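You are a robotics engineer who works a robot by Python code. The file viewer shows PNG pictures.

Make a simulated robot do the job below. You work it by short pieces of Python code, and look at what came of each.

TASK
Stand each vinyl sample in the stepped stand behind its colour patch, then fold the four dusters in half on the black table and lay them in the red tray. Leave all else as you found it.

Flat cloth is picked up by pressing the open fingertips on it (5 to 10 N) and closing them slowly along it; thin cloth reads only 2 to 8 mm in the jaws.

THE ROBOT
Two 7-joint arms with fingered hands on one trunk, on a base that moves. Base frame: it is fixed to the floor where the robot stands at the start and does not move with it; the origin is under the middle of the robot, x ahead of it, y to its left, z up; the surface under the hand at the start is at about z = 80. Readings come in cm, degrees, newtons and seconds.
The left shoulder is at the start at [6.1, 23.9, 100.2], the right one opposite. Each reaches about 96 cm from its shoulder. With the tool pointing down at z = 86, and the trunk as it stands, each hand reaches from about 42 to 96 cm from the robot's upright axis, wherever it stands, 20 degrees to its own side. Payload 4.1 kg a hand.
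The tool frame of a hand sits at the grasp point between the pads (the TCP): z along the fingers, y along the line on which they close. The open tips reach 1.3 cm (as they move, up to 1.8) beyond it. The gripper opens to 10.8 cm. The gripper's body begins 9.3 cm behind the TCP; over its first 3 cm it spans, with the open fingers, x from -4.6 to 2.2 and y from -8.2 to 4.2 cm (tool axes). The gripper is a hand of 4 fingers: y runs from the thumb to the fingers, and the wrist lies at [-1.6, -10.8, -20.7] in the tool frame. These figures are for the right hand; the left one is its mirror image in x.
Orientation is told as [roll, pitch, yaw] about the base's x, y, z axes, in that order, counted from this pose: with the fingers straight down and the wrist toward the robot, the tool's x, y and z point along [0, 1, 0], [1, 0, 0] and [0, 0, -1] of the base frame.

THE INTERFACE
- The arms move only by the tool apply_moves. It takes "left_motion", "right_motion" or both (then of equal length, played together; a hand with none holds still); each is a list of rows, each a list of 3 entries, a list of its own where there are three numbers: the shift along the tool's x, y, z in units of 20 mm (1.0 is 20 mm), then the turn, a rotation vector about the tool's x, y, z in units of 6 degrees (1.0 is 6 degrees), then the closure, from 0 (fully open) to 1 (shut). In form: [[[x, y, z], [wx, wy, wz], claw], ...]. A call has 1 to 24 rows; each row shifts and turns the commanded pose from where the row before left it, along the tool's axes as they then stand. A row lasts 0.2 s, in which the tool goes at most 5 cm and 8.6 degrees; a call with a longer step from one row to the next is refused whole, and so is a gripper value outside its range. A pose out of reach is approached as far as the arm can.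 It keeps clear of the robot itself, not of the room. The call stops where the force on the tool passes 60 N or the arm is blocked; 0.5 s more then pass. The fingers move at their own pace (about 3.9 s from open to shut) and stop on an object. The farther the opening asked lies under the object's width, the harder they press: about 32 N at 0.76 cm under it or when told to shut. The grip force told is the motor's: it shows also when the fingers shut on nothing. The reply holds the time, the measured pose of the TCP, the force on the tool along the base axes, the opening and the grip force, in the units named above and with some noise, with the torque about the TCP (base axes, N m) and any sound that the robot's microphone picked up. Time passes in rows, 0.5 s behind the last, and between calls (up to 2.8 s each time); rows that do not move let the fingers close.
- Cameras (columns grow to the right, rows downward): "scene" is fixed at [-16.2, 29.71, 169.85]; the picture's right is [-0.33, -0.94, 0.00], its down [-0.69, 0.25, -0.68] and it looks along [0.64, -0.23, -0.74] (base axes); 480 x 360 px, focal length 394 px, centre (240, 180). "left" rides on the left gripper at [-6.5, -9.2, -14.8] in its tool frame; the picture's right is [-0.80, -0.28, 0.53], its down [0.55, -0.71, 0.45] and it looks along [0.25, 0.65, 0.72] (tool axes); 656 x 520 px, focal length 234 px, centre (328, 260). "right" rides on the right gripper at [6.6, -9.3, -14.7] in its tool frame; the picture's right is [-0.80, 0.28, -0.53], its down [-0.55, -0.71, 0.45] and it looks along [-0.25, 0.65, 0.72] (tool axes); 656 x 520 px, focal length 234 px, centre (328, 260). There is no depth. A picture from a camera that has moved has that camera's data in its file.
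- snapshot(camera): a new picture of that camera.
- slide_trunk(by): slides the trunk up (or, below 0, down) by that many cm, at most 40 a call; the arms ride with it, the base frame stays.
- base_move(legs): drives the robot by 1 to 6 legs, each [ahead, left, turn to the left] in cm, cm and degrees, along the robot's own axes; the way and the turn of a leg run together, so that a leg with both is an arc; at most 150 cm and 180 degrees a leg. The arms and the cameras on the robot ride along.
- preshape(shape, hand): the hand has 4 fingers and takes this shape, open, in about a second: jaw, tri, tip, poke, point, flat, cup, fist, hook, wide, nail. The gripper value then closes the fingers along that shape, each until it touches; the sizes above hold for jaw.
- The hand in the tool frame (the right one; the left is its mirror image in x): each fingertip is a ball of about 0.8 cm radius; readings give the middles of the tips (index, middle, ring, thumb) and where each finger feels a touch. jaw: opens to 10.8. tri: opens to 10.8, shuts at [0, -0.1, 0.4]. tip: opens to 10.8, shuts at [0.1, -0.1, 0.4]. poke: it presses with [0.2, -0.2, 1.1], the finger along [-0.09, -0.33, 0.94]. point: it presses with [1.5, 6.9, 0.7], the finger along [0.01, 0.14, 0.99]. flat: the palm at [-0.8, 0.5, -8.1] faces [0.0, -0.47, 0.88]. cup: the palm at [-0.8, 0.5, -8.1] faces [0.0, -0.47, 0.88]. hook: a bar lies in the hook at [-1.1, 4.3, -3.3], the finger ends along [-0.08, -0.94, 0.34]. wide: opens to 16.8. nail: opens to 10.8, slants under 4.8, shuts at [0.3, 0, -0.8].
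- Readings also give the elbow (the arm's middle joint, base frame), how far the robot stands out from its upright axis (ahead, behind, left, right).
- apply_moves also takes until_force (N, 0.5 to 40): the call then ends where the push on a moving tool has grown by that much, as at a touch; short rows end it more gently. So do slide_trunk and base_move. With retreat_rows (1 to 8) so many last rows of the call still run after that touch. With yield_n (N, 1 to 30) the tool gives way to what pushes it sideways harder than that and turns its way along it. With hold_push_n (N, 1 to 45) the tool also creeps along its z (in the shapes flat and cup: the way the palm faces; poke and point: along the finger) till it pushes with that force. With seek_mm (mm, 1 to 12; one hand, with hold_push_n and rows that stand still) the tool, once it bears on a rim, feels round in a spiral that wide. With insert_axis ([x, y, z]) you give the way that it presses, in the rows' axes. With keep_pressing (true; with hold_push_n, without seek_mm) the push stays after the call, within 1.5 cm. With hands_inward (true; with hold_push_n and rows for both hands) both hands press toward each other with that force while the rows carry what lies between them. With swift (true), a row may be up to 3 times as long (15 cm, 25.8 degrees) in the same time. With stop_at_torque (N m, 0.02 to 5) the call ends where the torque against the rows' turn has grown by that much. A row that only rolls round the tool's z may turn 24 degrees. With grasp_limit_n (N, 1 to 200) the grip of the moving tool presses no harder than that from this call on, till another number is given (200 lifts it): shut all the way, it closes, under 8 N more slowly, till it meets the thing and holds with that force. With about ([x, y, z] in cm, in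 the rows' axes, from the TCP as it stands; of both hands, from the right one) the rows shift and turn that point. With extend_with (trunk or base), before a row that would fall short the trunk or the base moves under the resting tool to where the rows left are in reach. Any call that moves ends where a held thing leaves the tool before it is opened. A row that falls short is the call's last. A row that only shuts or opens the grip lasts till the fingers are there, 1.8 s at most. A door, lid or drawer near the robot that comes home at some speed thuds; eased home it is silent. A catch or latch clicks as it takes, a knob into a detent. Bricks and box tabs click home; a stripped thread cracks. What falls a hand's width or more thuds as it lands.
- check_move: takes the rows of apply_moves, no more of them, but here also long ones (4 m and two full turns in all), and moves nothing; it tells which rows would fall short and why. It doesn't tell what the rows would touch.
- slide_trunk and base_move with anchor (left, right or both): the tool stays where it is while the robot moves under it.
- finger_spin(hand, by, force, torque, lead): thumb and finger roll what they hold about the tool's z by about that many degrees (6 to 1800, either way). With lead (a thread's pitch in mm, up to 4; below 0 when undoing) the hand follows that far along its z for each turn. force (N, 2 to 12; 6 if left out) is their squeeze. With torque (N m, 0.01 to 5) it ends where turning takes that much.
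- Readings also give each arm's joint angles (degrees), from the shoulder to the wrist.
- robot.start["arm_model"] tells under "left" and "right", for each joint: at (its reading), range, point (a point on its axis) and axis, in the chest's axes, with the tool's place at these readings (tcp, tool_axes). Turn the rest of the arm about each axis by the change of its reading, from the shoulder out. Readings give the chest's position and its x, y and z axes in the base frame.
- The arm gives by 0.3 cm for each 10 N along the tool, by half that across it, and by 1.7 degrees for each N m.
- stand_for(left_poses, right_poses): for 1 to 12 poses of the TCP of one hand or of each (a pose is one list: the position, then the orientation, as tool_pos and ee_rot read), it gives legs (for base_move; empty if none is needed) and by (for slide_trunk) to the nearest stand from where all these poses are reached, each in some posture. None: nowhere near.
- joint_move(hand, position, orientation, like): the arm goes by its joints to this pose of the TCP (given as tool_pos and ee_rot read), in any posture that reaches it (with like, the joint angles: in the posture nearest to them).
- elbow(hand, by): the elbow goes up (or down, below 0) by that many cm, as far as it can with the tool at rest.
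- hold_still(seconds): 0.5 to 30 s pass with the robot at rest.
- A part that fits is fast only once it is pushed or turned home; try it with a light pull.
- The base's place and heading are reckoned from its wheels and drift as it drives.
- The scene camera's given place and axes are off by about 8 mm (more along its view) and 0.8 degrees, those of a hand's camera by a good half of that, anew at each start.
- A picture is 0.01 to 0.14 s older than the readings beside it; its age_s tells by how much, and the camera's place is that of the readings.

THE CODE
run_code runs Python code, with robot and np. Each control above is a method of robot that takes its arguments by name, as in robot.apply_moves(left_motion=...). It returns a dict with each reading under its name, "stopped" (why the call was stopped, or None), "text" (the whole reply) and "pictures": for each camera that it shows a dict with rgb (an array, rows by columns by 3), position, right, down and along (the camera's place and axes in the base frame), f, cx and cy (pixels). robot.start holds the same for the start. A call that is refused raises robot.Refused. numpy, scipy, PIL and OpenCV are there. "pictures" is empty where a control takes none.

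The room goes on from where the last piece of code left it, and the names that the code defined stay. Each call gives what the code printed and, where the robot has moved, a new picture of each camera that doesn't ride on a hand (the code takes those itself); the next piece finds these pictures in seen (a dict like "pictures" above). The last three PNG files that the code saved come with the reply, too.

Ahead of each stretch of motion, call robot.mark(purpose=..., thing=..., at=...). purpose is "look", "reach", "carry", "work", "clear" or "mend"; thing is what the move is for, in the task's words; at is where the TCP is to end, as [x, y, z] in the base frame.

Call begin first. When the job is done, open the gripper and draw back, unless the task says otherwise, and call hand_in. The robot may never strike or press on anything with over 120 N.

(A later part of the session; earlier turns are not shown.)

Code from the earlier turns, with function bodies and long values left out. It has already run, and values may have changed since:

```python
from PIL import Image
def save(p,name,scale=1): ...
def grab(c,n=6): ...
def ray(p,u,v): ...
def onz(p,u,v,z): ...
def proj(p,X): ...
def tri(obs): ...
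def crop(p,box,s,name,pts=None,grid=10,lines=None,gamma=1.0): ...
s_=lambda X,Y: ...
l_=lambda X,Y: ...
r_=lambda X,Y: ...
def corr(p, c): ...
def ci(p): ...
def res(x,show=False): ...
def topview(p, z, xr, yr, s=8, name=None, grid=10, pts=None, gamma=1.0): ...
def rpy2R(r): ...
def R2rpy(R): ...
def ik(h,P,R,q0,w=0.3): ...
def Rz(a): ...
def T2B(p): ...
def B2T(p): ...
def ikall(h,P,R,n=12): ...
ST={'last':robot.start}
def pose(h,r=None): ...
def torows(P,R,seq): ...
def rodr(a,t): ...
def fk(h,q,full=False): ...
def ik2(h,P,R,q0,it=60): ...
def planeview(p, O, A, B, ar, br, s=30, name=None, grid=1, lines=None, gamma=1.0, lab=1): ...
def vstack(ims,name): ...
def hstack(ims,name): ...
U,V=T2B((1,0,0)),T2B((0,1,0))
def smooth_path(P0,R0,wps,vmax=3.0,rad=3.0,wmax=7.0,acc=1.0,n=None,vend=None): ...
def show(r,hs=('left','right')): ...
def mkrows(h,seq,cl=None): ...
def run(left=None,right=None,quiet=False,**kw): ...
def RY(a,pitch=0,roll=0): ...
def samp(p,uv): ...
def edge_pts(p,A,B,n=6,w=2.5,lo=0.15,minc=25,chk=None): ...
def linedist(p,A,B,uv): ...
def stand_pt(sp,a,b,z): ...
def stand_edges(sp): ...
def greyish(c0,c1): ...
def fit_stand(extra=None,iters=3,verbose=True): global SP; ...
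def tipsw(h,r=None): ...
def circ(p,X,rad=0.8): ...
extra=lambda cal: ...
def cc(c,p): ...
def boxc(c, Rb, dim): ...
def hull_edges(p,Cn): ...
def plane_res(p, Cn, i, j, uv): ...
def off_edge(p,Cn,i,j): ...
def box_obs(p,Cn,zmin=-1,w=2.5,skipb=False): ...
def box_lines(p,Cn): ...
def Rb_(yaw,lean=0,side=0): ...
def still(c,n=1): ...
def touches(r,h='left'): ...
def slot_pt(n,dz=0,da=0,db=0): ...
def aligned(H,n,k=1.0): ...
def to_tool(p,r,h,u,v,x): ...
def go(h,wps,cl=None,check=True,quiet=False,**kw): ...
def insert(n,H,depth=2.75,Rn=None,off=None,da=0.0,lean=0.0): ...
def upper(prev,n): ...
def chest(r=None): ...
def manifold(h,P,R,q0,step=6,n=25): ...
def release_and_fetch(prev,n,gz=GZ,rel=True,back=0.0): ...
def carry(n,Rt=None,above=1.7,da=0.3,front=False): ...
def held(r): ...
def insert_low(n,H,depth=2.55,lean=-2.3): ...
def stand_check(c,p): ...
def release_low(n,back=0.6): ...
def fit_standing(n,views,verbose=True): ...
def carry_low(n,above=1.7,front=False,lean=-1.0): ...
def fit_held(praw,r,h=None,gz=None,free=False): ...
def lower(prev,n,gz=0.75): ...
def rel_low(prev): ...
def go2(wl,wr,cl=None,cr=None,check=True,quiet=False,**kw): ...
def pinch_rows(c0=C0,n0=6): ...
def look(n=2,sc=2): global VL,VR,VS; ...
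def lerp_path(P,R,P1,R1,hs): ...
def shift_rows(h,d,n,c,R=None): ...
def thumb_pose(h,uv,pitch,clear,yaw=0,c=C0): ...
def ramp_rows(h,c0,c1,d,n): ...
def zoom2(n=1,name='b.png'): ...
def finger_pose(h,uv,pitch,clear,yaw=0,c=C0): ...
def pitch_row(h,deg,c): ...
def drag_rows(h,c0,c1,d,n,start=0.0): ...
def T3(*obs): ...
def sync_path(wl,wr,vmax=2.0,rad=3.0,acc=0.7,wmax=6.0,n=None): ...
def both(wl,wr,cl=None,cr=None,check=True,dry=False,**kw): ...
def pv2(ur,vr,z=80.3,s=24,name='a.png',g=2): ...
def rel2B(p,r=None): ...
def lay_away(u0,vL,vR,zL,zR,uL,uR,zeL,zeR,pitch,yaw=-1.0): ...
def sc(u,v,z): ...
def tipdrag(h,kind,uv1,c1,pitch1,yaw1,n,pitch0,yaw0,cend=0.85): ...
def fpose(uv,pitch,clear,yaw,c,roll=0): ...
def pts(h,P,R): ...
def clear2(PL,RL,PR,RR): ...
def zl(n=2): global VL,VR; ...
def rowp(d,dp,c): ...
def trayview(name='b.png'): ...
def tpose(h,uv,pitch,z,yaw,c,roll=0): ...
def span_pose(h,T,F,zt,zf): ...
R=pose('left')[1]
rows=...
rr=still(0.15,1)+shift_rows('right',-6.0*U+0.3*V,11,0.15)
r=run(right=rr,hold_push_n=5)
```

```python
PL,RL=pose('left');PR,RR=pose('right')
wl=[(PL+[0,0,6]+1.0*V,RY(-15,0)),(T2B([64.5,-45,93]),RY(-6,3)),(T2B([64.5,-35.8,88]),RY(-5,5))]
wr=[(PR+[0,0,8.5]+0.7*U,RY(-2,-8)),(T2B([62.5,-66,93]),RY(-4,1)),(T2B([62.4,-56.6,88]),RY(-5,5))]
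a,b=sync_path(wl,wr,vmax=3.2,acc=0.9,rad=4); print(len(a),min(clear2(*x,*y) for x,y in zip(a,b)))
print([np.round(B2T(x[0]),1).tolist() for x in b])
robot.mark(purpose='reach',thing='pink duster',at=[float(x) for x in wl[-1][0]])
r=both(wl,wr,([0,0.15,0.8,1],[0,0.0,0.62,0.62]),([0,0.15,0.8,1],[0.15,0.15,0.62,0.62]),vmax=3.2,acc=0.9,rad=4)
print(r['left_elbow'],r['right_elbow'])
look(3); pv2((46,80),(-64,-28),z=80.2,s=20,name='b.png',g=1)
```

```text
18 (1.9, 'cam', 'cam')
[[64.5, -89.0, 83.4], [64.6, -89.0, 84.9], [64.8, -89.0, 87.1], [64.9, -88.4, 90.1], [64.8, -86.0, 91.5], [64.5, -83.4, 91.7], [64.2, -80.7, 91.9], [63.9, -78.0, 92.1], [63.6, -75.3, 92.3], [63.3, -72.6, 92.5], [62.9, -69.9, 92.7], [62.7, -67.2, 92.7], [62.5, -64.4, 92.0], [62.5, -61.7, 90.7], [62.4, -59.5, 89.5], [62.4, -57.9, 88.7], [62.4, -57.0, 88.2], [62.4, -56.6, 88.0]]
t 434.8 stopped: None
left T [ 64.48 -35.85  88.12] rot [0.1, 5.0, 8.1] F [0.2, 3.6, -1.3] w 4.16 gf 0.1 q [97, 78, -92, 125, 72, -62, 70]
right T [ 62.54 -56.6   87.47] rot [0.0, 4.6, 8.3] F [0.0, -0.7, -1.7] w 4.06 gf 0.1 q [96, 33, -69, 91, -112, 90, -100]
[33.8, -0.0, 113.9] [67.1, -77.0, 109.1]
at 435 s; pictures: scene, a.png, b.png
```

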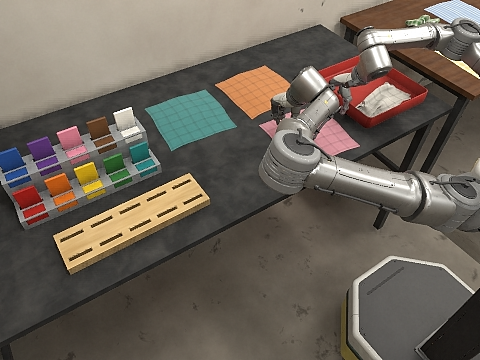

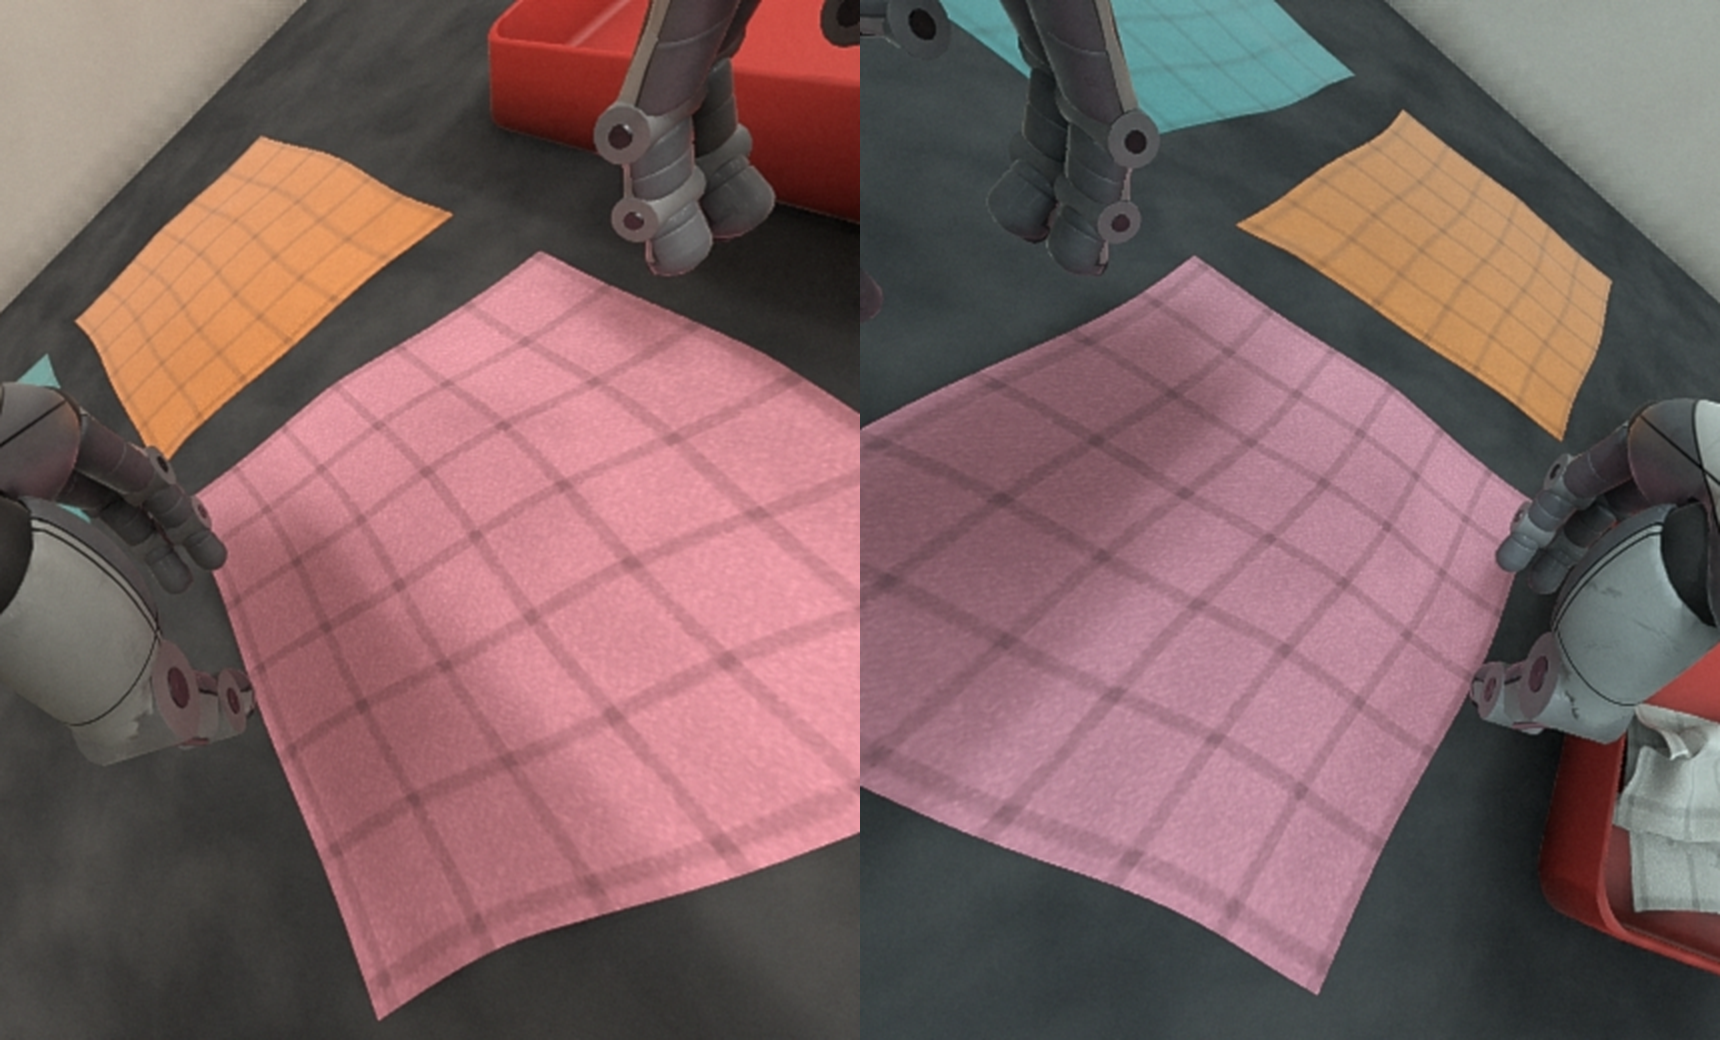

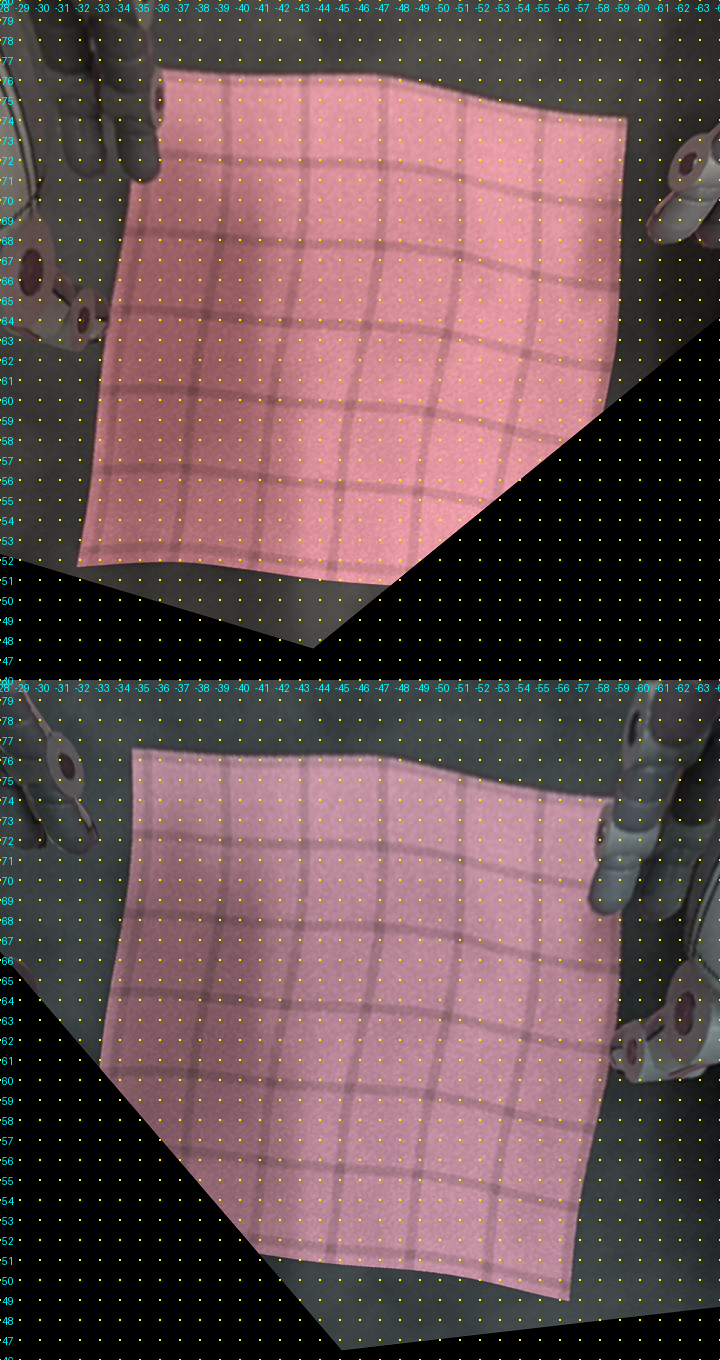

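```python
def land_and_rake(FL,FR,yaw,rake,thing,c=0.62,pitch=5,push=5,via=None):
    Pl,Rl=fpose(FL,pitch,0.2,yaw,c);Pr,Rr_=fpose(FR,pitch,0.2,yaw,c)
    robot.mark(purpose='reach',thing=thing,at=[float(x) for x in Pl])
    r=both([(Pl+[0,0,2.5],Rl),(Pl,Rl)],[(Pr+[0,0,2.5],Rr_),(Pr,Rr_)],c,c,vmax=1.4,acc=0.5,rad=1.5)
    if r['stopped'] is not None: return r
    d=-rake*(RY(yaw,0)@[0,1,0])
    robot.mark(purpose='work',thing=thing,at=[float(x) for x in Pl+d])
    r=run(left=still(c,4)+shift_rows('left',d,9,c),right=still(c,4)+shift_rows('right',d,9,c),hold_push_n=push)
    print(r['left_fingertips'],r['right_fingertips']); return r
r=land_and_rake((67.45,-36.2),(65.15,-56.7),-7,3.7,'pink duster')
look(2); zoom2(2)
```

```text
t 436.8 stopped: None
left T [ 64.68 -35.83  81.6 ] rot [0.0, 5.0, 6.8] F [-0.9, 1.2, 0.3] w 4.16 gf 0.1 q [89, 76, -94, 125, 62, -58, 73]
right T [ 62.41 -56.32  81.69] rot [-0.2, 4.8, 6.1] F [-1.4, -0.5, -0.3] w 4.06 gf 0.1 q [92, 31, -73, 92, -116, 88, -95]
t 439.9 stopped: None
left T [ 61.16 -35.46  81.53] rot [0.0, 4.5, 6.4] F [2.6, -0.8, 3.7] w 4.16 gf 0.1 q [88, 80, -93, 132, 59, -59, 76]
right T [ 58.81 -55.93  81.52] rot [0.0, 4.3, 6.1] F [2.7, 1.2, 3.1] w 4.16 gf 0.1 q [93, 31, -73, 98, -116, 91, -89]
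[[-0.92, 2.68, 0.41], [0.91, 3.02, 0.4], [2.72, -0.8, -6.01], [0.21, -2.91, 0.32]] [[0.89, 2.74, 0.39], [-1.01, 2.76, 0.37], [-2.69, -0.74, -6.0], [-0.23, -2.91, 0.27]]
at 440 s; pictures: scene, a.png, b.png
```

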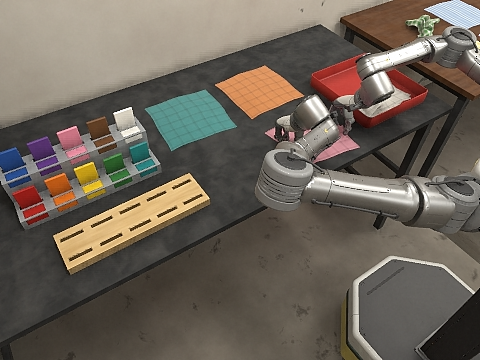

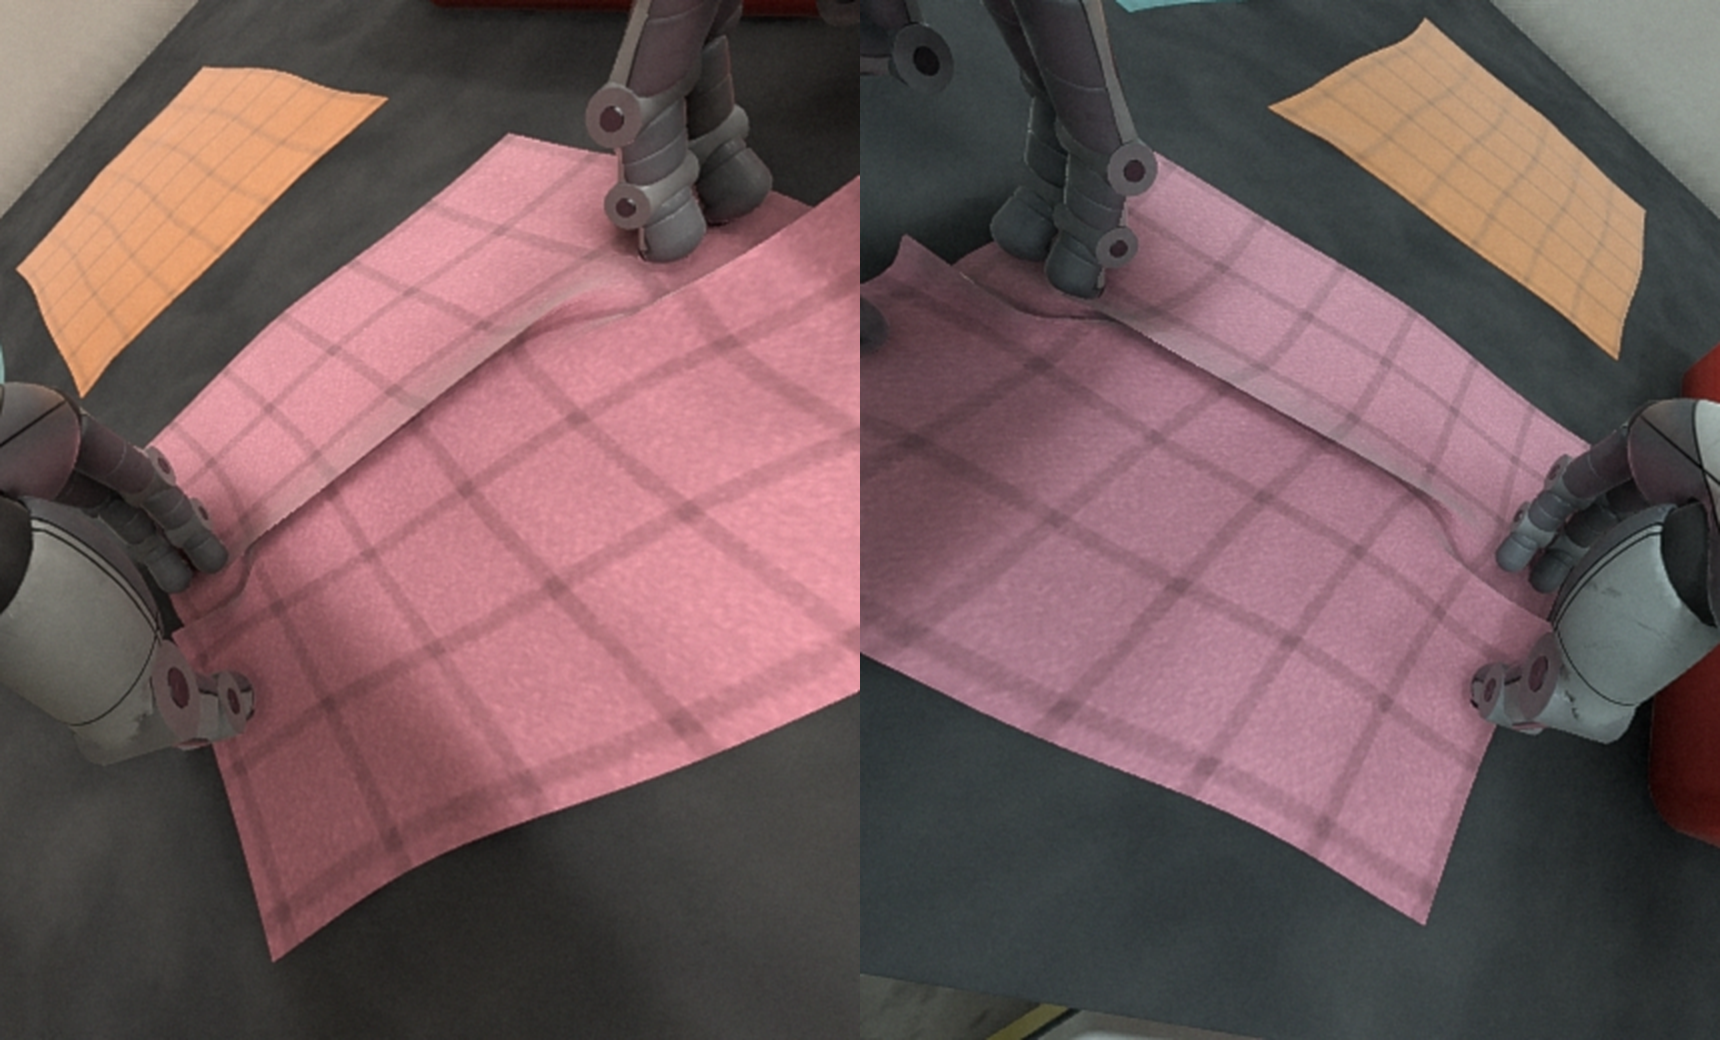

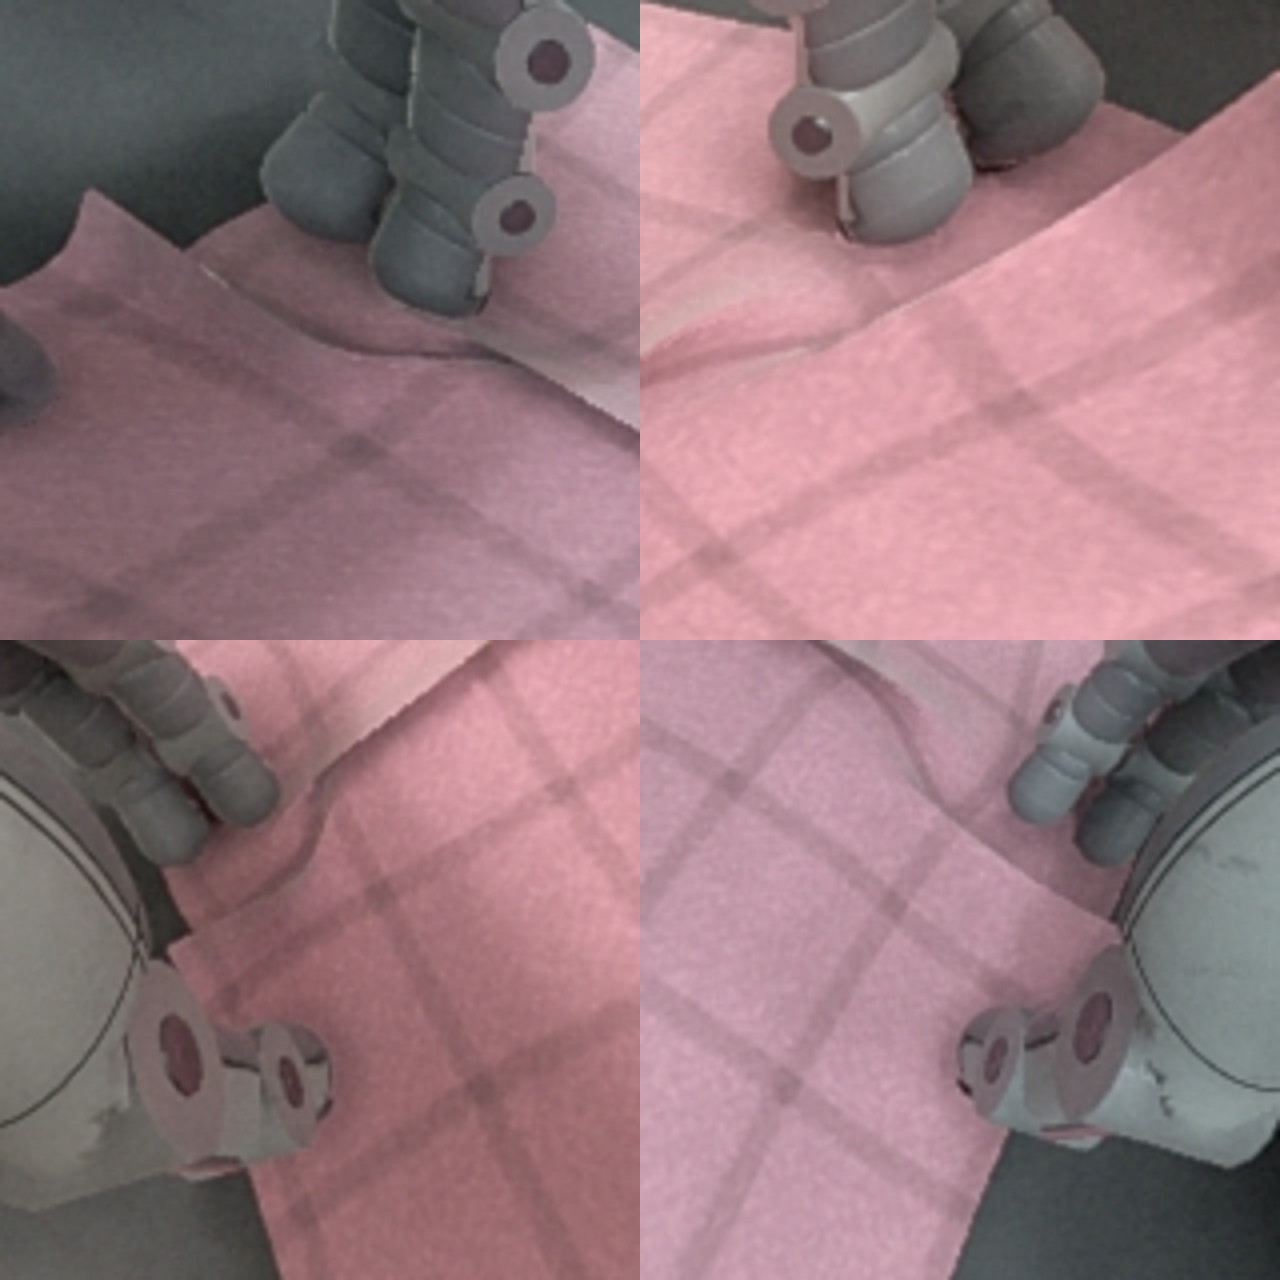

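```python
print('left crest end',T3((VL,226+172/2,634/2),(VR,(905-860)/2,233/2)))
print('left crest, index line',T3((VL,226+246/2,566/2),(VR,(1040-860)/2,318/2)))
print('8.7 line x col1 left',T3((VL,226+282/2,606/2),(VR,(1037-860)/2,365/2)))
print('8.7 line x col5 right',T3((VL,226+718/2,342/2),(VR,(1438-860)/2,613/2)))
print('crest col5 right',T3((VL,226+688/2,287/2),(VR,(1468-860)/2,570/2)))
print('mid lip',T3((VL,226+412/2,420/2),(VR,(1227-860)/2,380/2)))
print('NL',B2T(onz(VL,226+273/2,962/2,80.2)),'NR',B2T(onz(VR,(1424-860)/2,925/2,80.2)),'FR',B2T(onz(VL,226+510/2,133/2,80.2)))
```

```text
left crest end (array([ 61.12, -34.19,  82.1 ]), [array([0.3, 0.6]), array([ 0.6, -0.6])])
left crest, index line (array([ 60.63, -38.12,  82.72]), [array([3.3, 4.1]), array([ 3.4, -5.2])])
8.7 line x col1 left (array([ 59.85, -38.01,  80.86]), [array([0.5, 0.8]), array([ 0.8, -0.8])])
8.7 line x col5 right (array([ 58.07, -53.09,  80.3 ]), [array([2.3, 2.1]), array([ 1.1, -1.8])])
crest col5 right (array([ 59.5 , -53.25,  81.7 ]), [array([0.4, 0.5]), array([ 0.2, -0.4])])
mid lip (array([ 58.93, -44.13,  86.4 ]), [array([1.1, 1.4]), array([ 1. , -1.4])])
NL [ 51.72808914 -31.81191273  80.2       ] NR [ 48.56825557 -55.93229541  80.2       ] FR [ 71.38405702 -58.66136604  80.2       ]
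at 440 s; pictures: none, as the robot has not moved
```

```python
def shut_both(c0,dp=-3.5,dz=0.05,fwd=0.0,lim=16,yaw=0):
    out={}
    for h in ('left','right'):
        R=pose(h)[1]; ax=np.array([1.0,0,0]); y=RY(yaw,0)@[0,1,0]
        cs=list(np.minimum(1,c0+0.05*np.arange(1,int(np.ceil((1-c0)/0.05))+1)))
        rows=[[list(map(float,R.T@np.array([0,0,dz])/2)),list(map(float,ax*dp/6)),float(c0)]]
        rows+=[[list(map(float,R.T@(y*fwd/len(cs))/2)),[0,0,0],float(c)] for c in cs]+still(1.0,3)
        out[h]=rows
    r=run(left=out['left'],right=out['right'],grasp_limit_n=lim)
    print(r['left_fingertips'],r['right_fingertips']); return r
robot.mark(purpose='work',thing='pink duster',at=[float(x) for x in pose('left')[0]])
r=shut_both(0.62,fwd=0.2,yaw=-7)
look(2); zoom2(2)
```

```text
t 445.4 stopped: None
left T [ 61.14 -35.41  81.41] rot [-0.3, 1.4, 6.4] F [-0.6, 0.4, -0.7] w 0.26 gf 15.9 q [86, 82, -93, 133, 53, -58, 79]
right T [ 58.81 -55.87  81.39] rot [0.2, 1.4, 6.1] F [-1.5, 0.2, -1.4] w 0.43 gf 16.2 q [93, 31, -74, 100, -119, 91, -86]
  | left_mean force: [-0.72, 0.38, -0.74]
  | right_mean force: [-1.45, 0.13, -1.64]
[[-1.01, 0.98, 0.41], [0.94, 0.64, 0.25], [2.69, -0.55, -7.16], [-0.17, -0.38, 0.27]] [[0.82, 1.02, 0.37], [-1.07, 0.69, 0.21], [-2.65, -0.4, -7.04], [0.18, -0.25, 0.12]]
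at 445 s; pictures: scene, a.png, b.png
```

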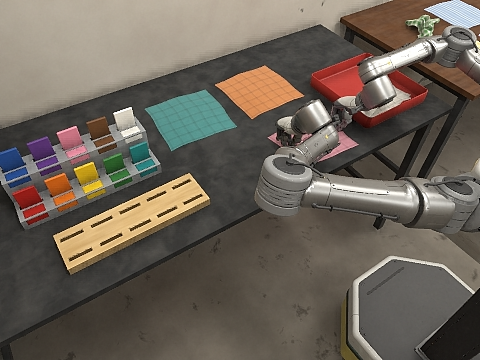

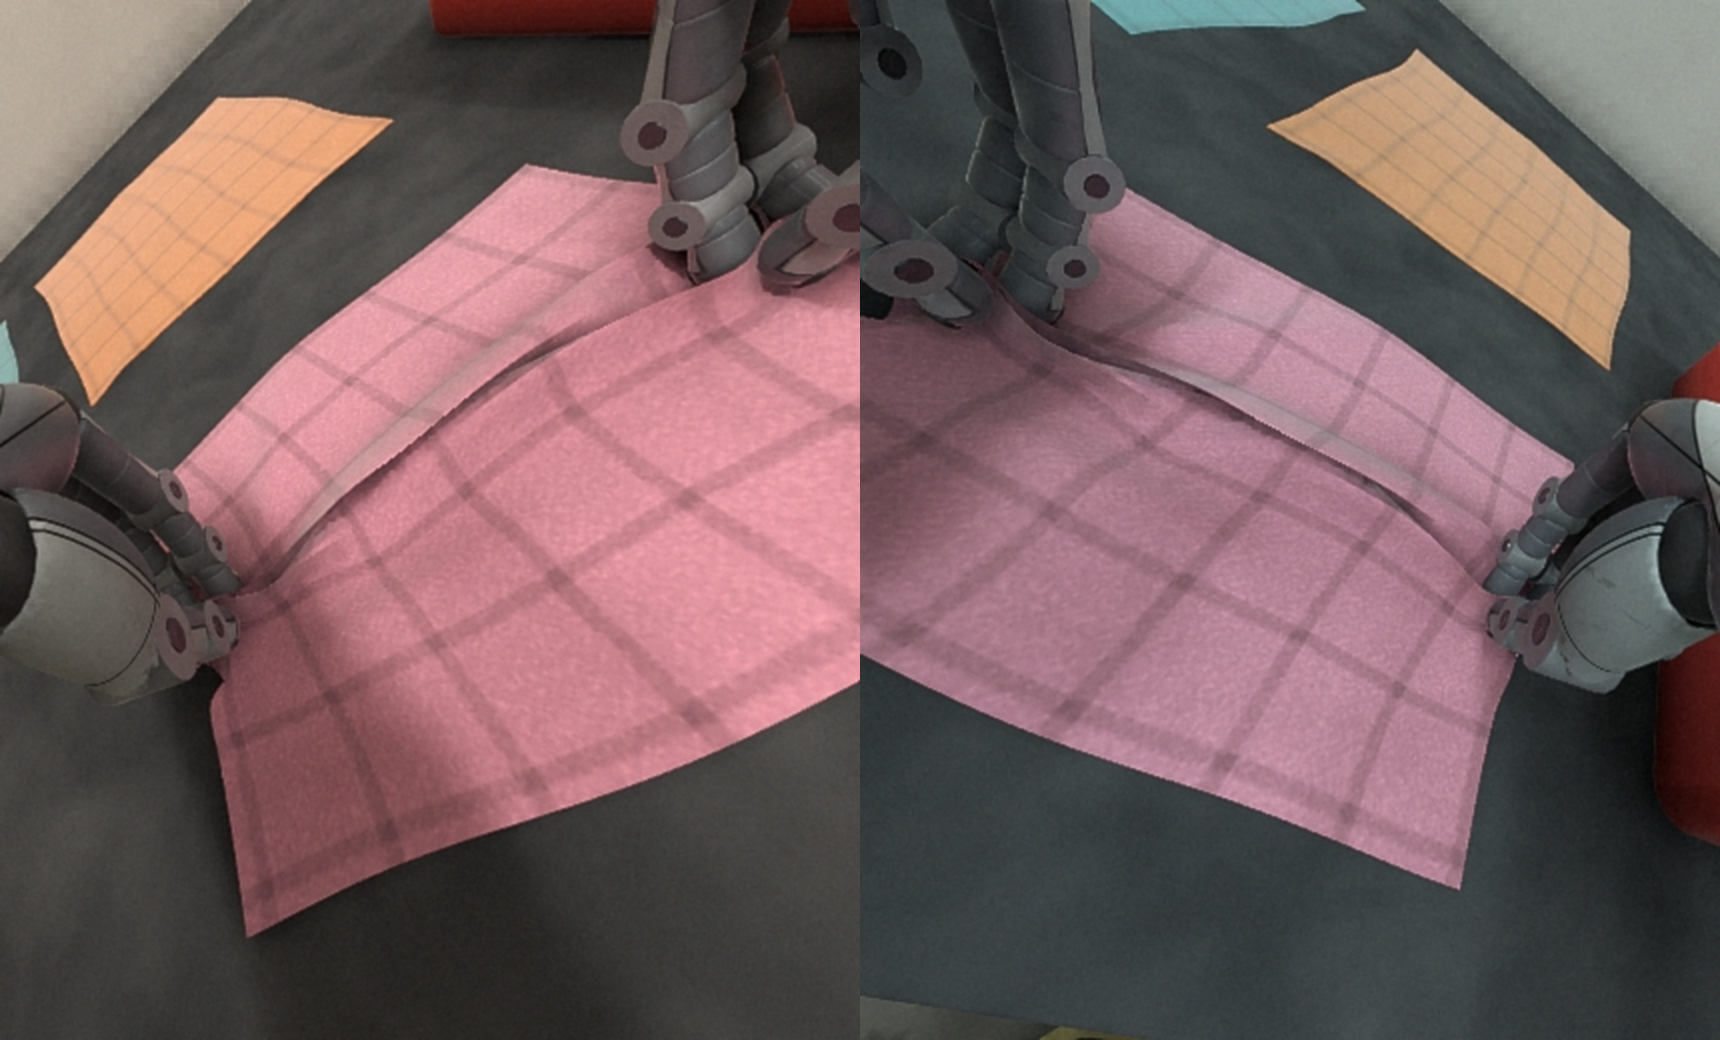

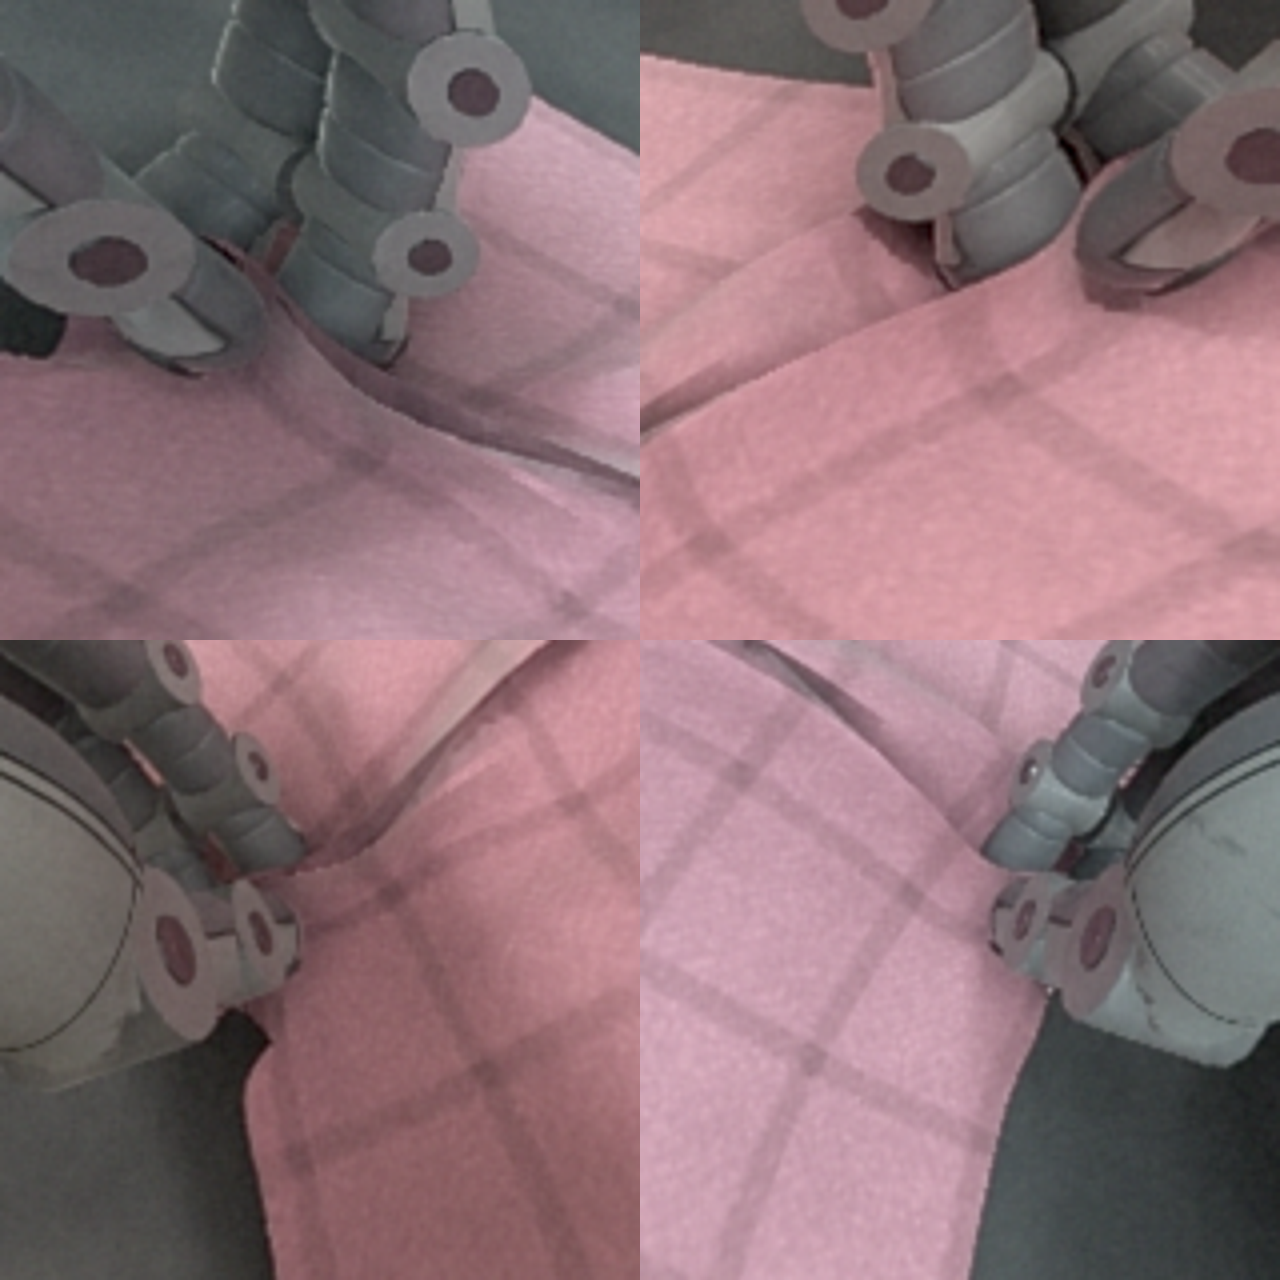

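```python
def fold_away(uL,vL,uR,vR,yaw,thing,ztop=95.6,zend=82.5,pend=22,run_=11.5,floor=0.0):
    y=RY(yaw,0)@[0,1,0]
    def wp(u,v):
        o=T2B([u,v,0])
        return [(o+[0,0,ztop+floor],RY(yaw,0))],[(o+1.2*y+[0,0,92.2+floor],RY(yaw,0)),(o+(run_-4.2)*y+[0,0,85.6+floor],RY(yaw,5)),(o+run_*y+[0,0,zend+floor],RY(yaw,pend))]
    (l1,l2),(r1,r2)=wp(uL,vL),wp(uR,vR)
    robot.mark(purpose='work',thing=thing,at=[float(x) for x in l2[-1][0]])
    r=both(l1,r1,1.0,1.0,vmax=1.9,acc=0.5)
    if r['stopped'] is not None: return r
    return both(l2,r2,1.0,1.0,vmax=1.4,acc=0.6,rad=2.5)
r=fold_away(60.4,-35.6,59.6,-56.1,-2,'pink duster')
look(3); pv2((52,78),(-64,-28),z=80.3,name='b.png')
```

```text
t 448.3 stopped: None
left T [ 60.39 -35.66  95.6 ] rot [0.2, 0.1, 11.2] F [2.3, -0.6, -2.1] w 0.26 gf 16.3 q [102, 85, -85, 133, 75, -70, 75]
right T [ 59.6  -56.04  95.63] rot [-0.1, 0.0, 11.0] F [-1.6, 0.8, -2.0] w 0.4 gf 15.8 q [104, 36, -67, 95, -108, 94, -99]
t 452.2 stopped: None
left T [ 71.97 -36.    82.54] rot [0.0, 22.0, 11.3] F [1.1, 1.3, -1.1] w 0.26 gf 16.0 q [94, 61, -91, 95, 92, -68, 53]
right T [ 71.1  -56.49  82.44] rot [-0.1, 21.7, 11.7] F [2.0, -0.7, -0.6] w 0.43 gf 16.1 q [92, 24, -70, 55, -101, 85, -130]
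at 452 s; pictures: scene, a.png, b.png
```

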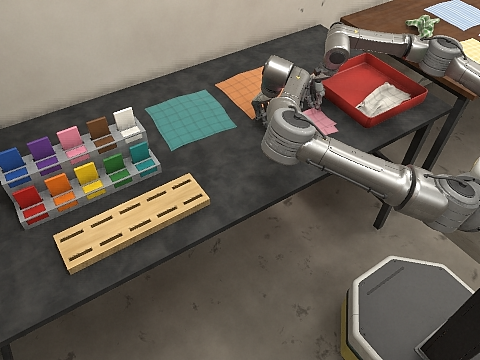

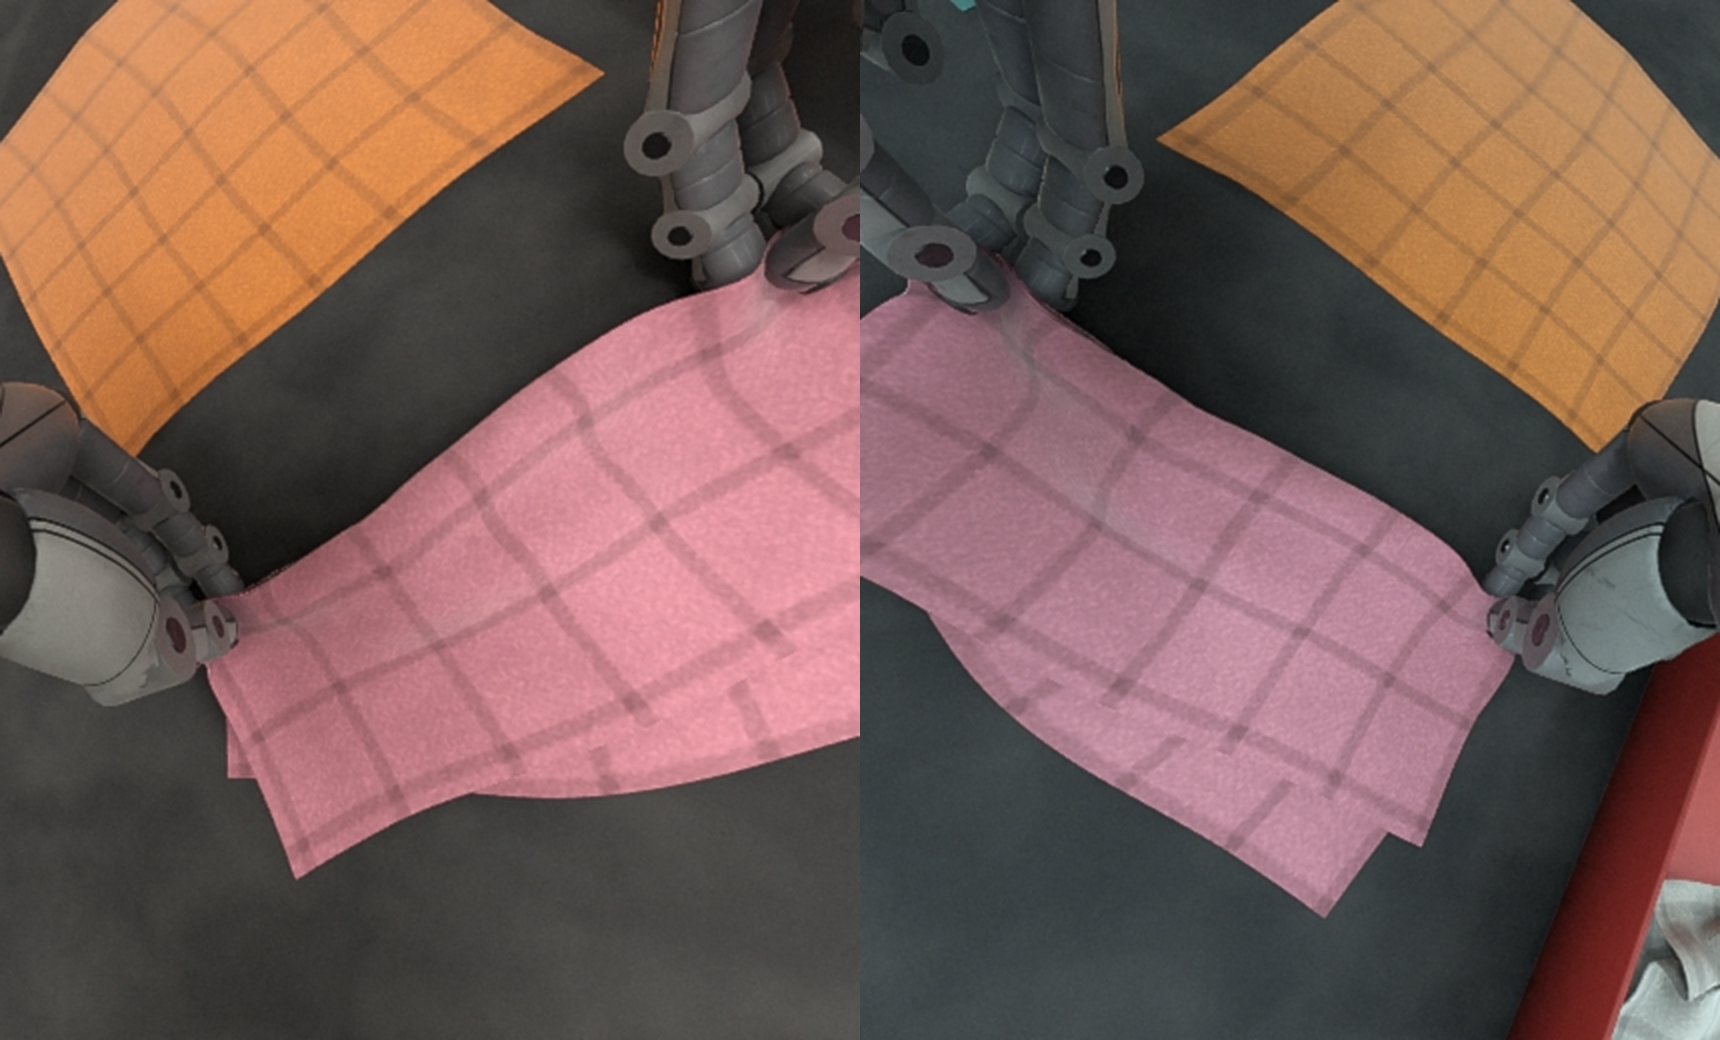

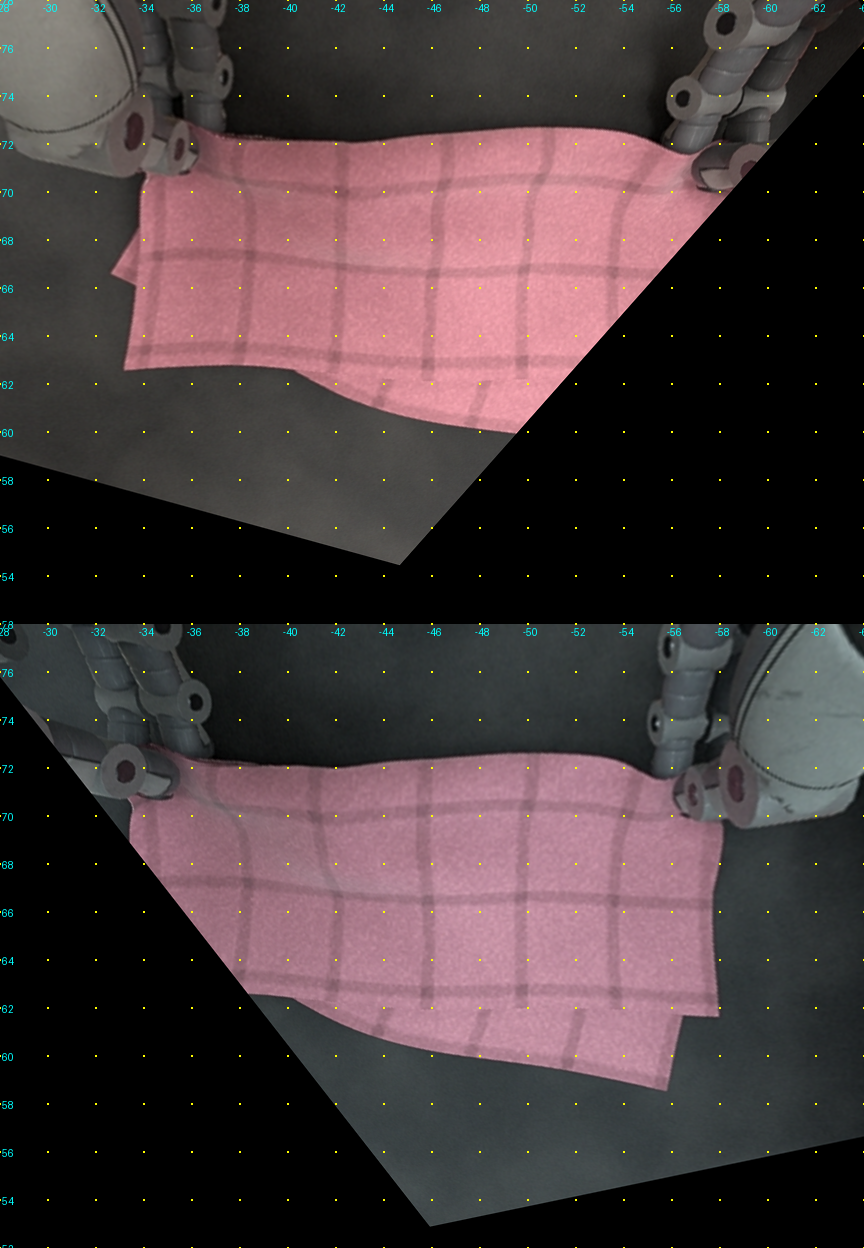

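```python
Lx=grab('left',8);Rx=grab('right',8)
def enh(p,b,s=800,g=0.7):
    a=np.clip(np.asarray(p['rgb'],np.float32)[b[1]:b[3],b[0]:b[2]],0,255); a=a/np.percentile(a,99.5)
    return Image.fromarray((255*np.clip(a,0,1)**g).astype(np.uint8)).resize((s,s),Image.BICUBIC)
hstack([enh(Rx,(20,90,150,220)),enh(Lx,(300,240,430,370))],'a.png')
print(ST['last']['left_fingertips'],ST['last']['right_fingertips'])
```

```text
[[-1.01, 0.98, 0.41], [0.94, 0.64, 0.25], [2.69, -0.55, -7.16], [-0.17, -0.38, 0.27]] [[0.82, 1.02, 0.37], [-1.07, 0.69, 0.21], [-2.65, -0.4, -7.04], [0.18, -0.25, 0.12]]
at 452 s; pictures: a.png
```

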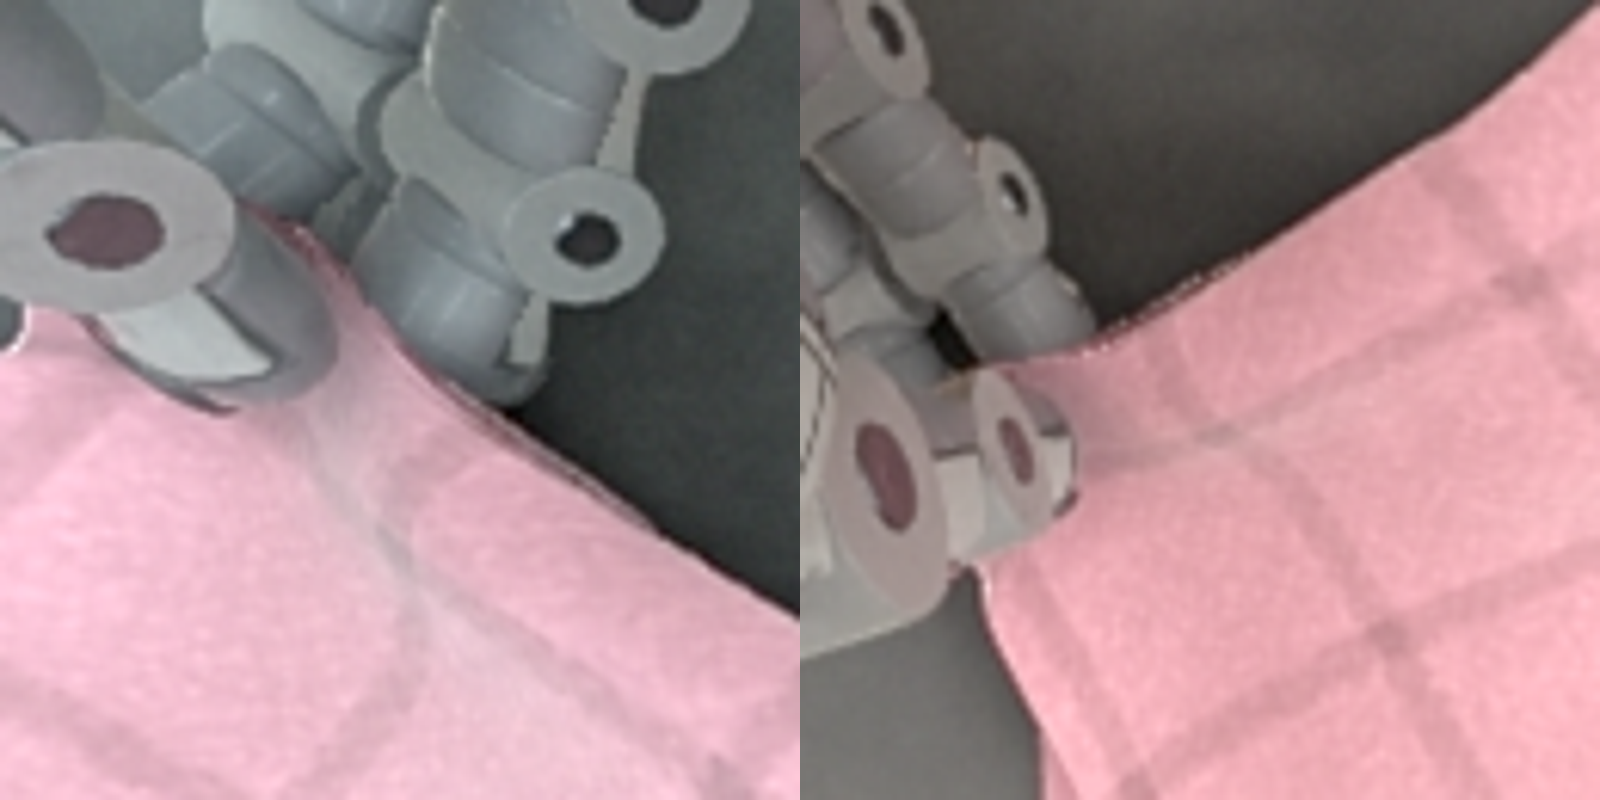

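```python
wl=[(T2B([68,-36.0,92]),RY(-2,8)),(T2B([67,-37,100]),RY(-2,4))]
wr=[(T2B([67.2,-56.5,92]),RY(-2,8)),(T2B([66.3,-57.4,100]),RY(-2,4))]
robot.mark(purpose='carry',thing='pink duster',at=[float(x) for x in wl[-1][0]])
r=both(wl,wr,1.0,1.0,vmax=2.2,acc=0.6,rad=4)
look(3); Image.fromarray(VS['rgb'].astype(np.uint8)).crop((250,70,370,160)).resize((960,720),Image.BICUBIC).save('b.png')
```

```text
t 455.4 stopped: None
left T [ 67.01 -37.04  99.97] rot [0.1, 3.8, 11.5] F [-0.5, 0.9, -1.8] w 0.26 gf 15.6 q [107, 75, -85, 115, 85, -72, 65]
right T [ 66.43 -57.38 100.02] rot [0.1, 4.4, 11.2] F [-0.2, 0.0, -2.4] w 0.4 gf 15.6 q [105, 35, -65, 77, -104, 92, -116]
at 457 s; pictures: scene, a.png, b.png
```

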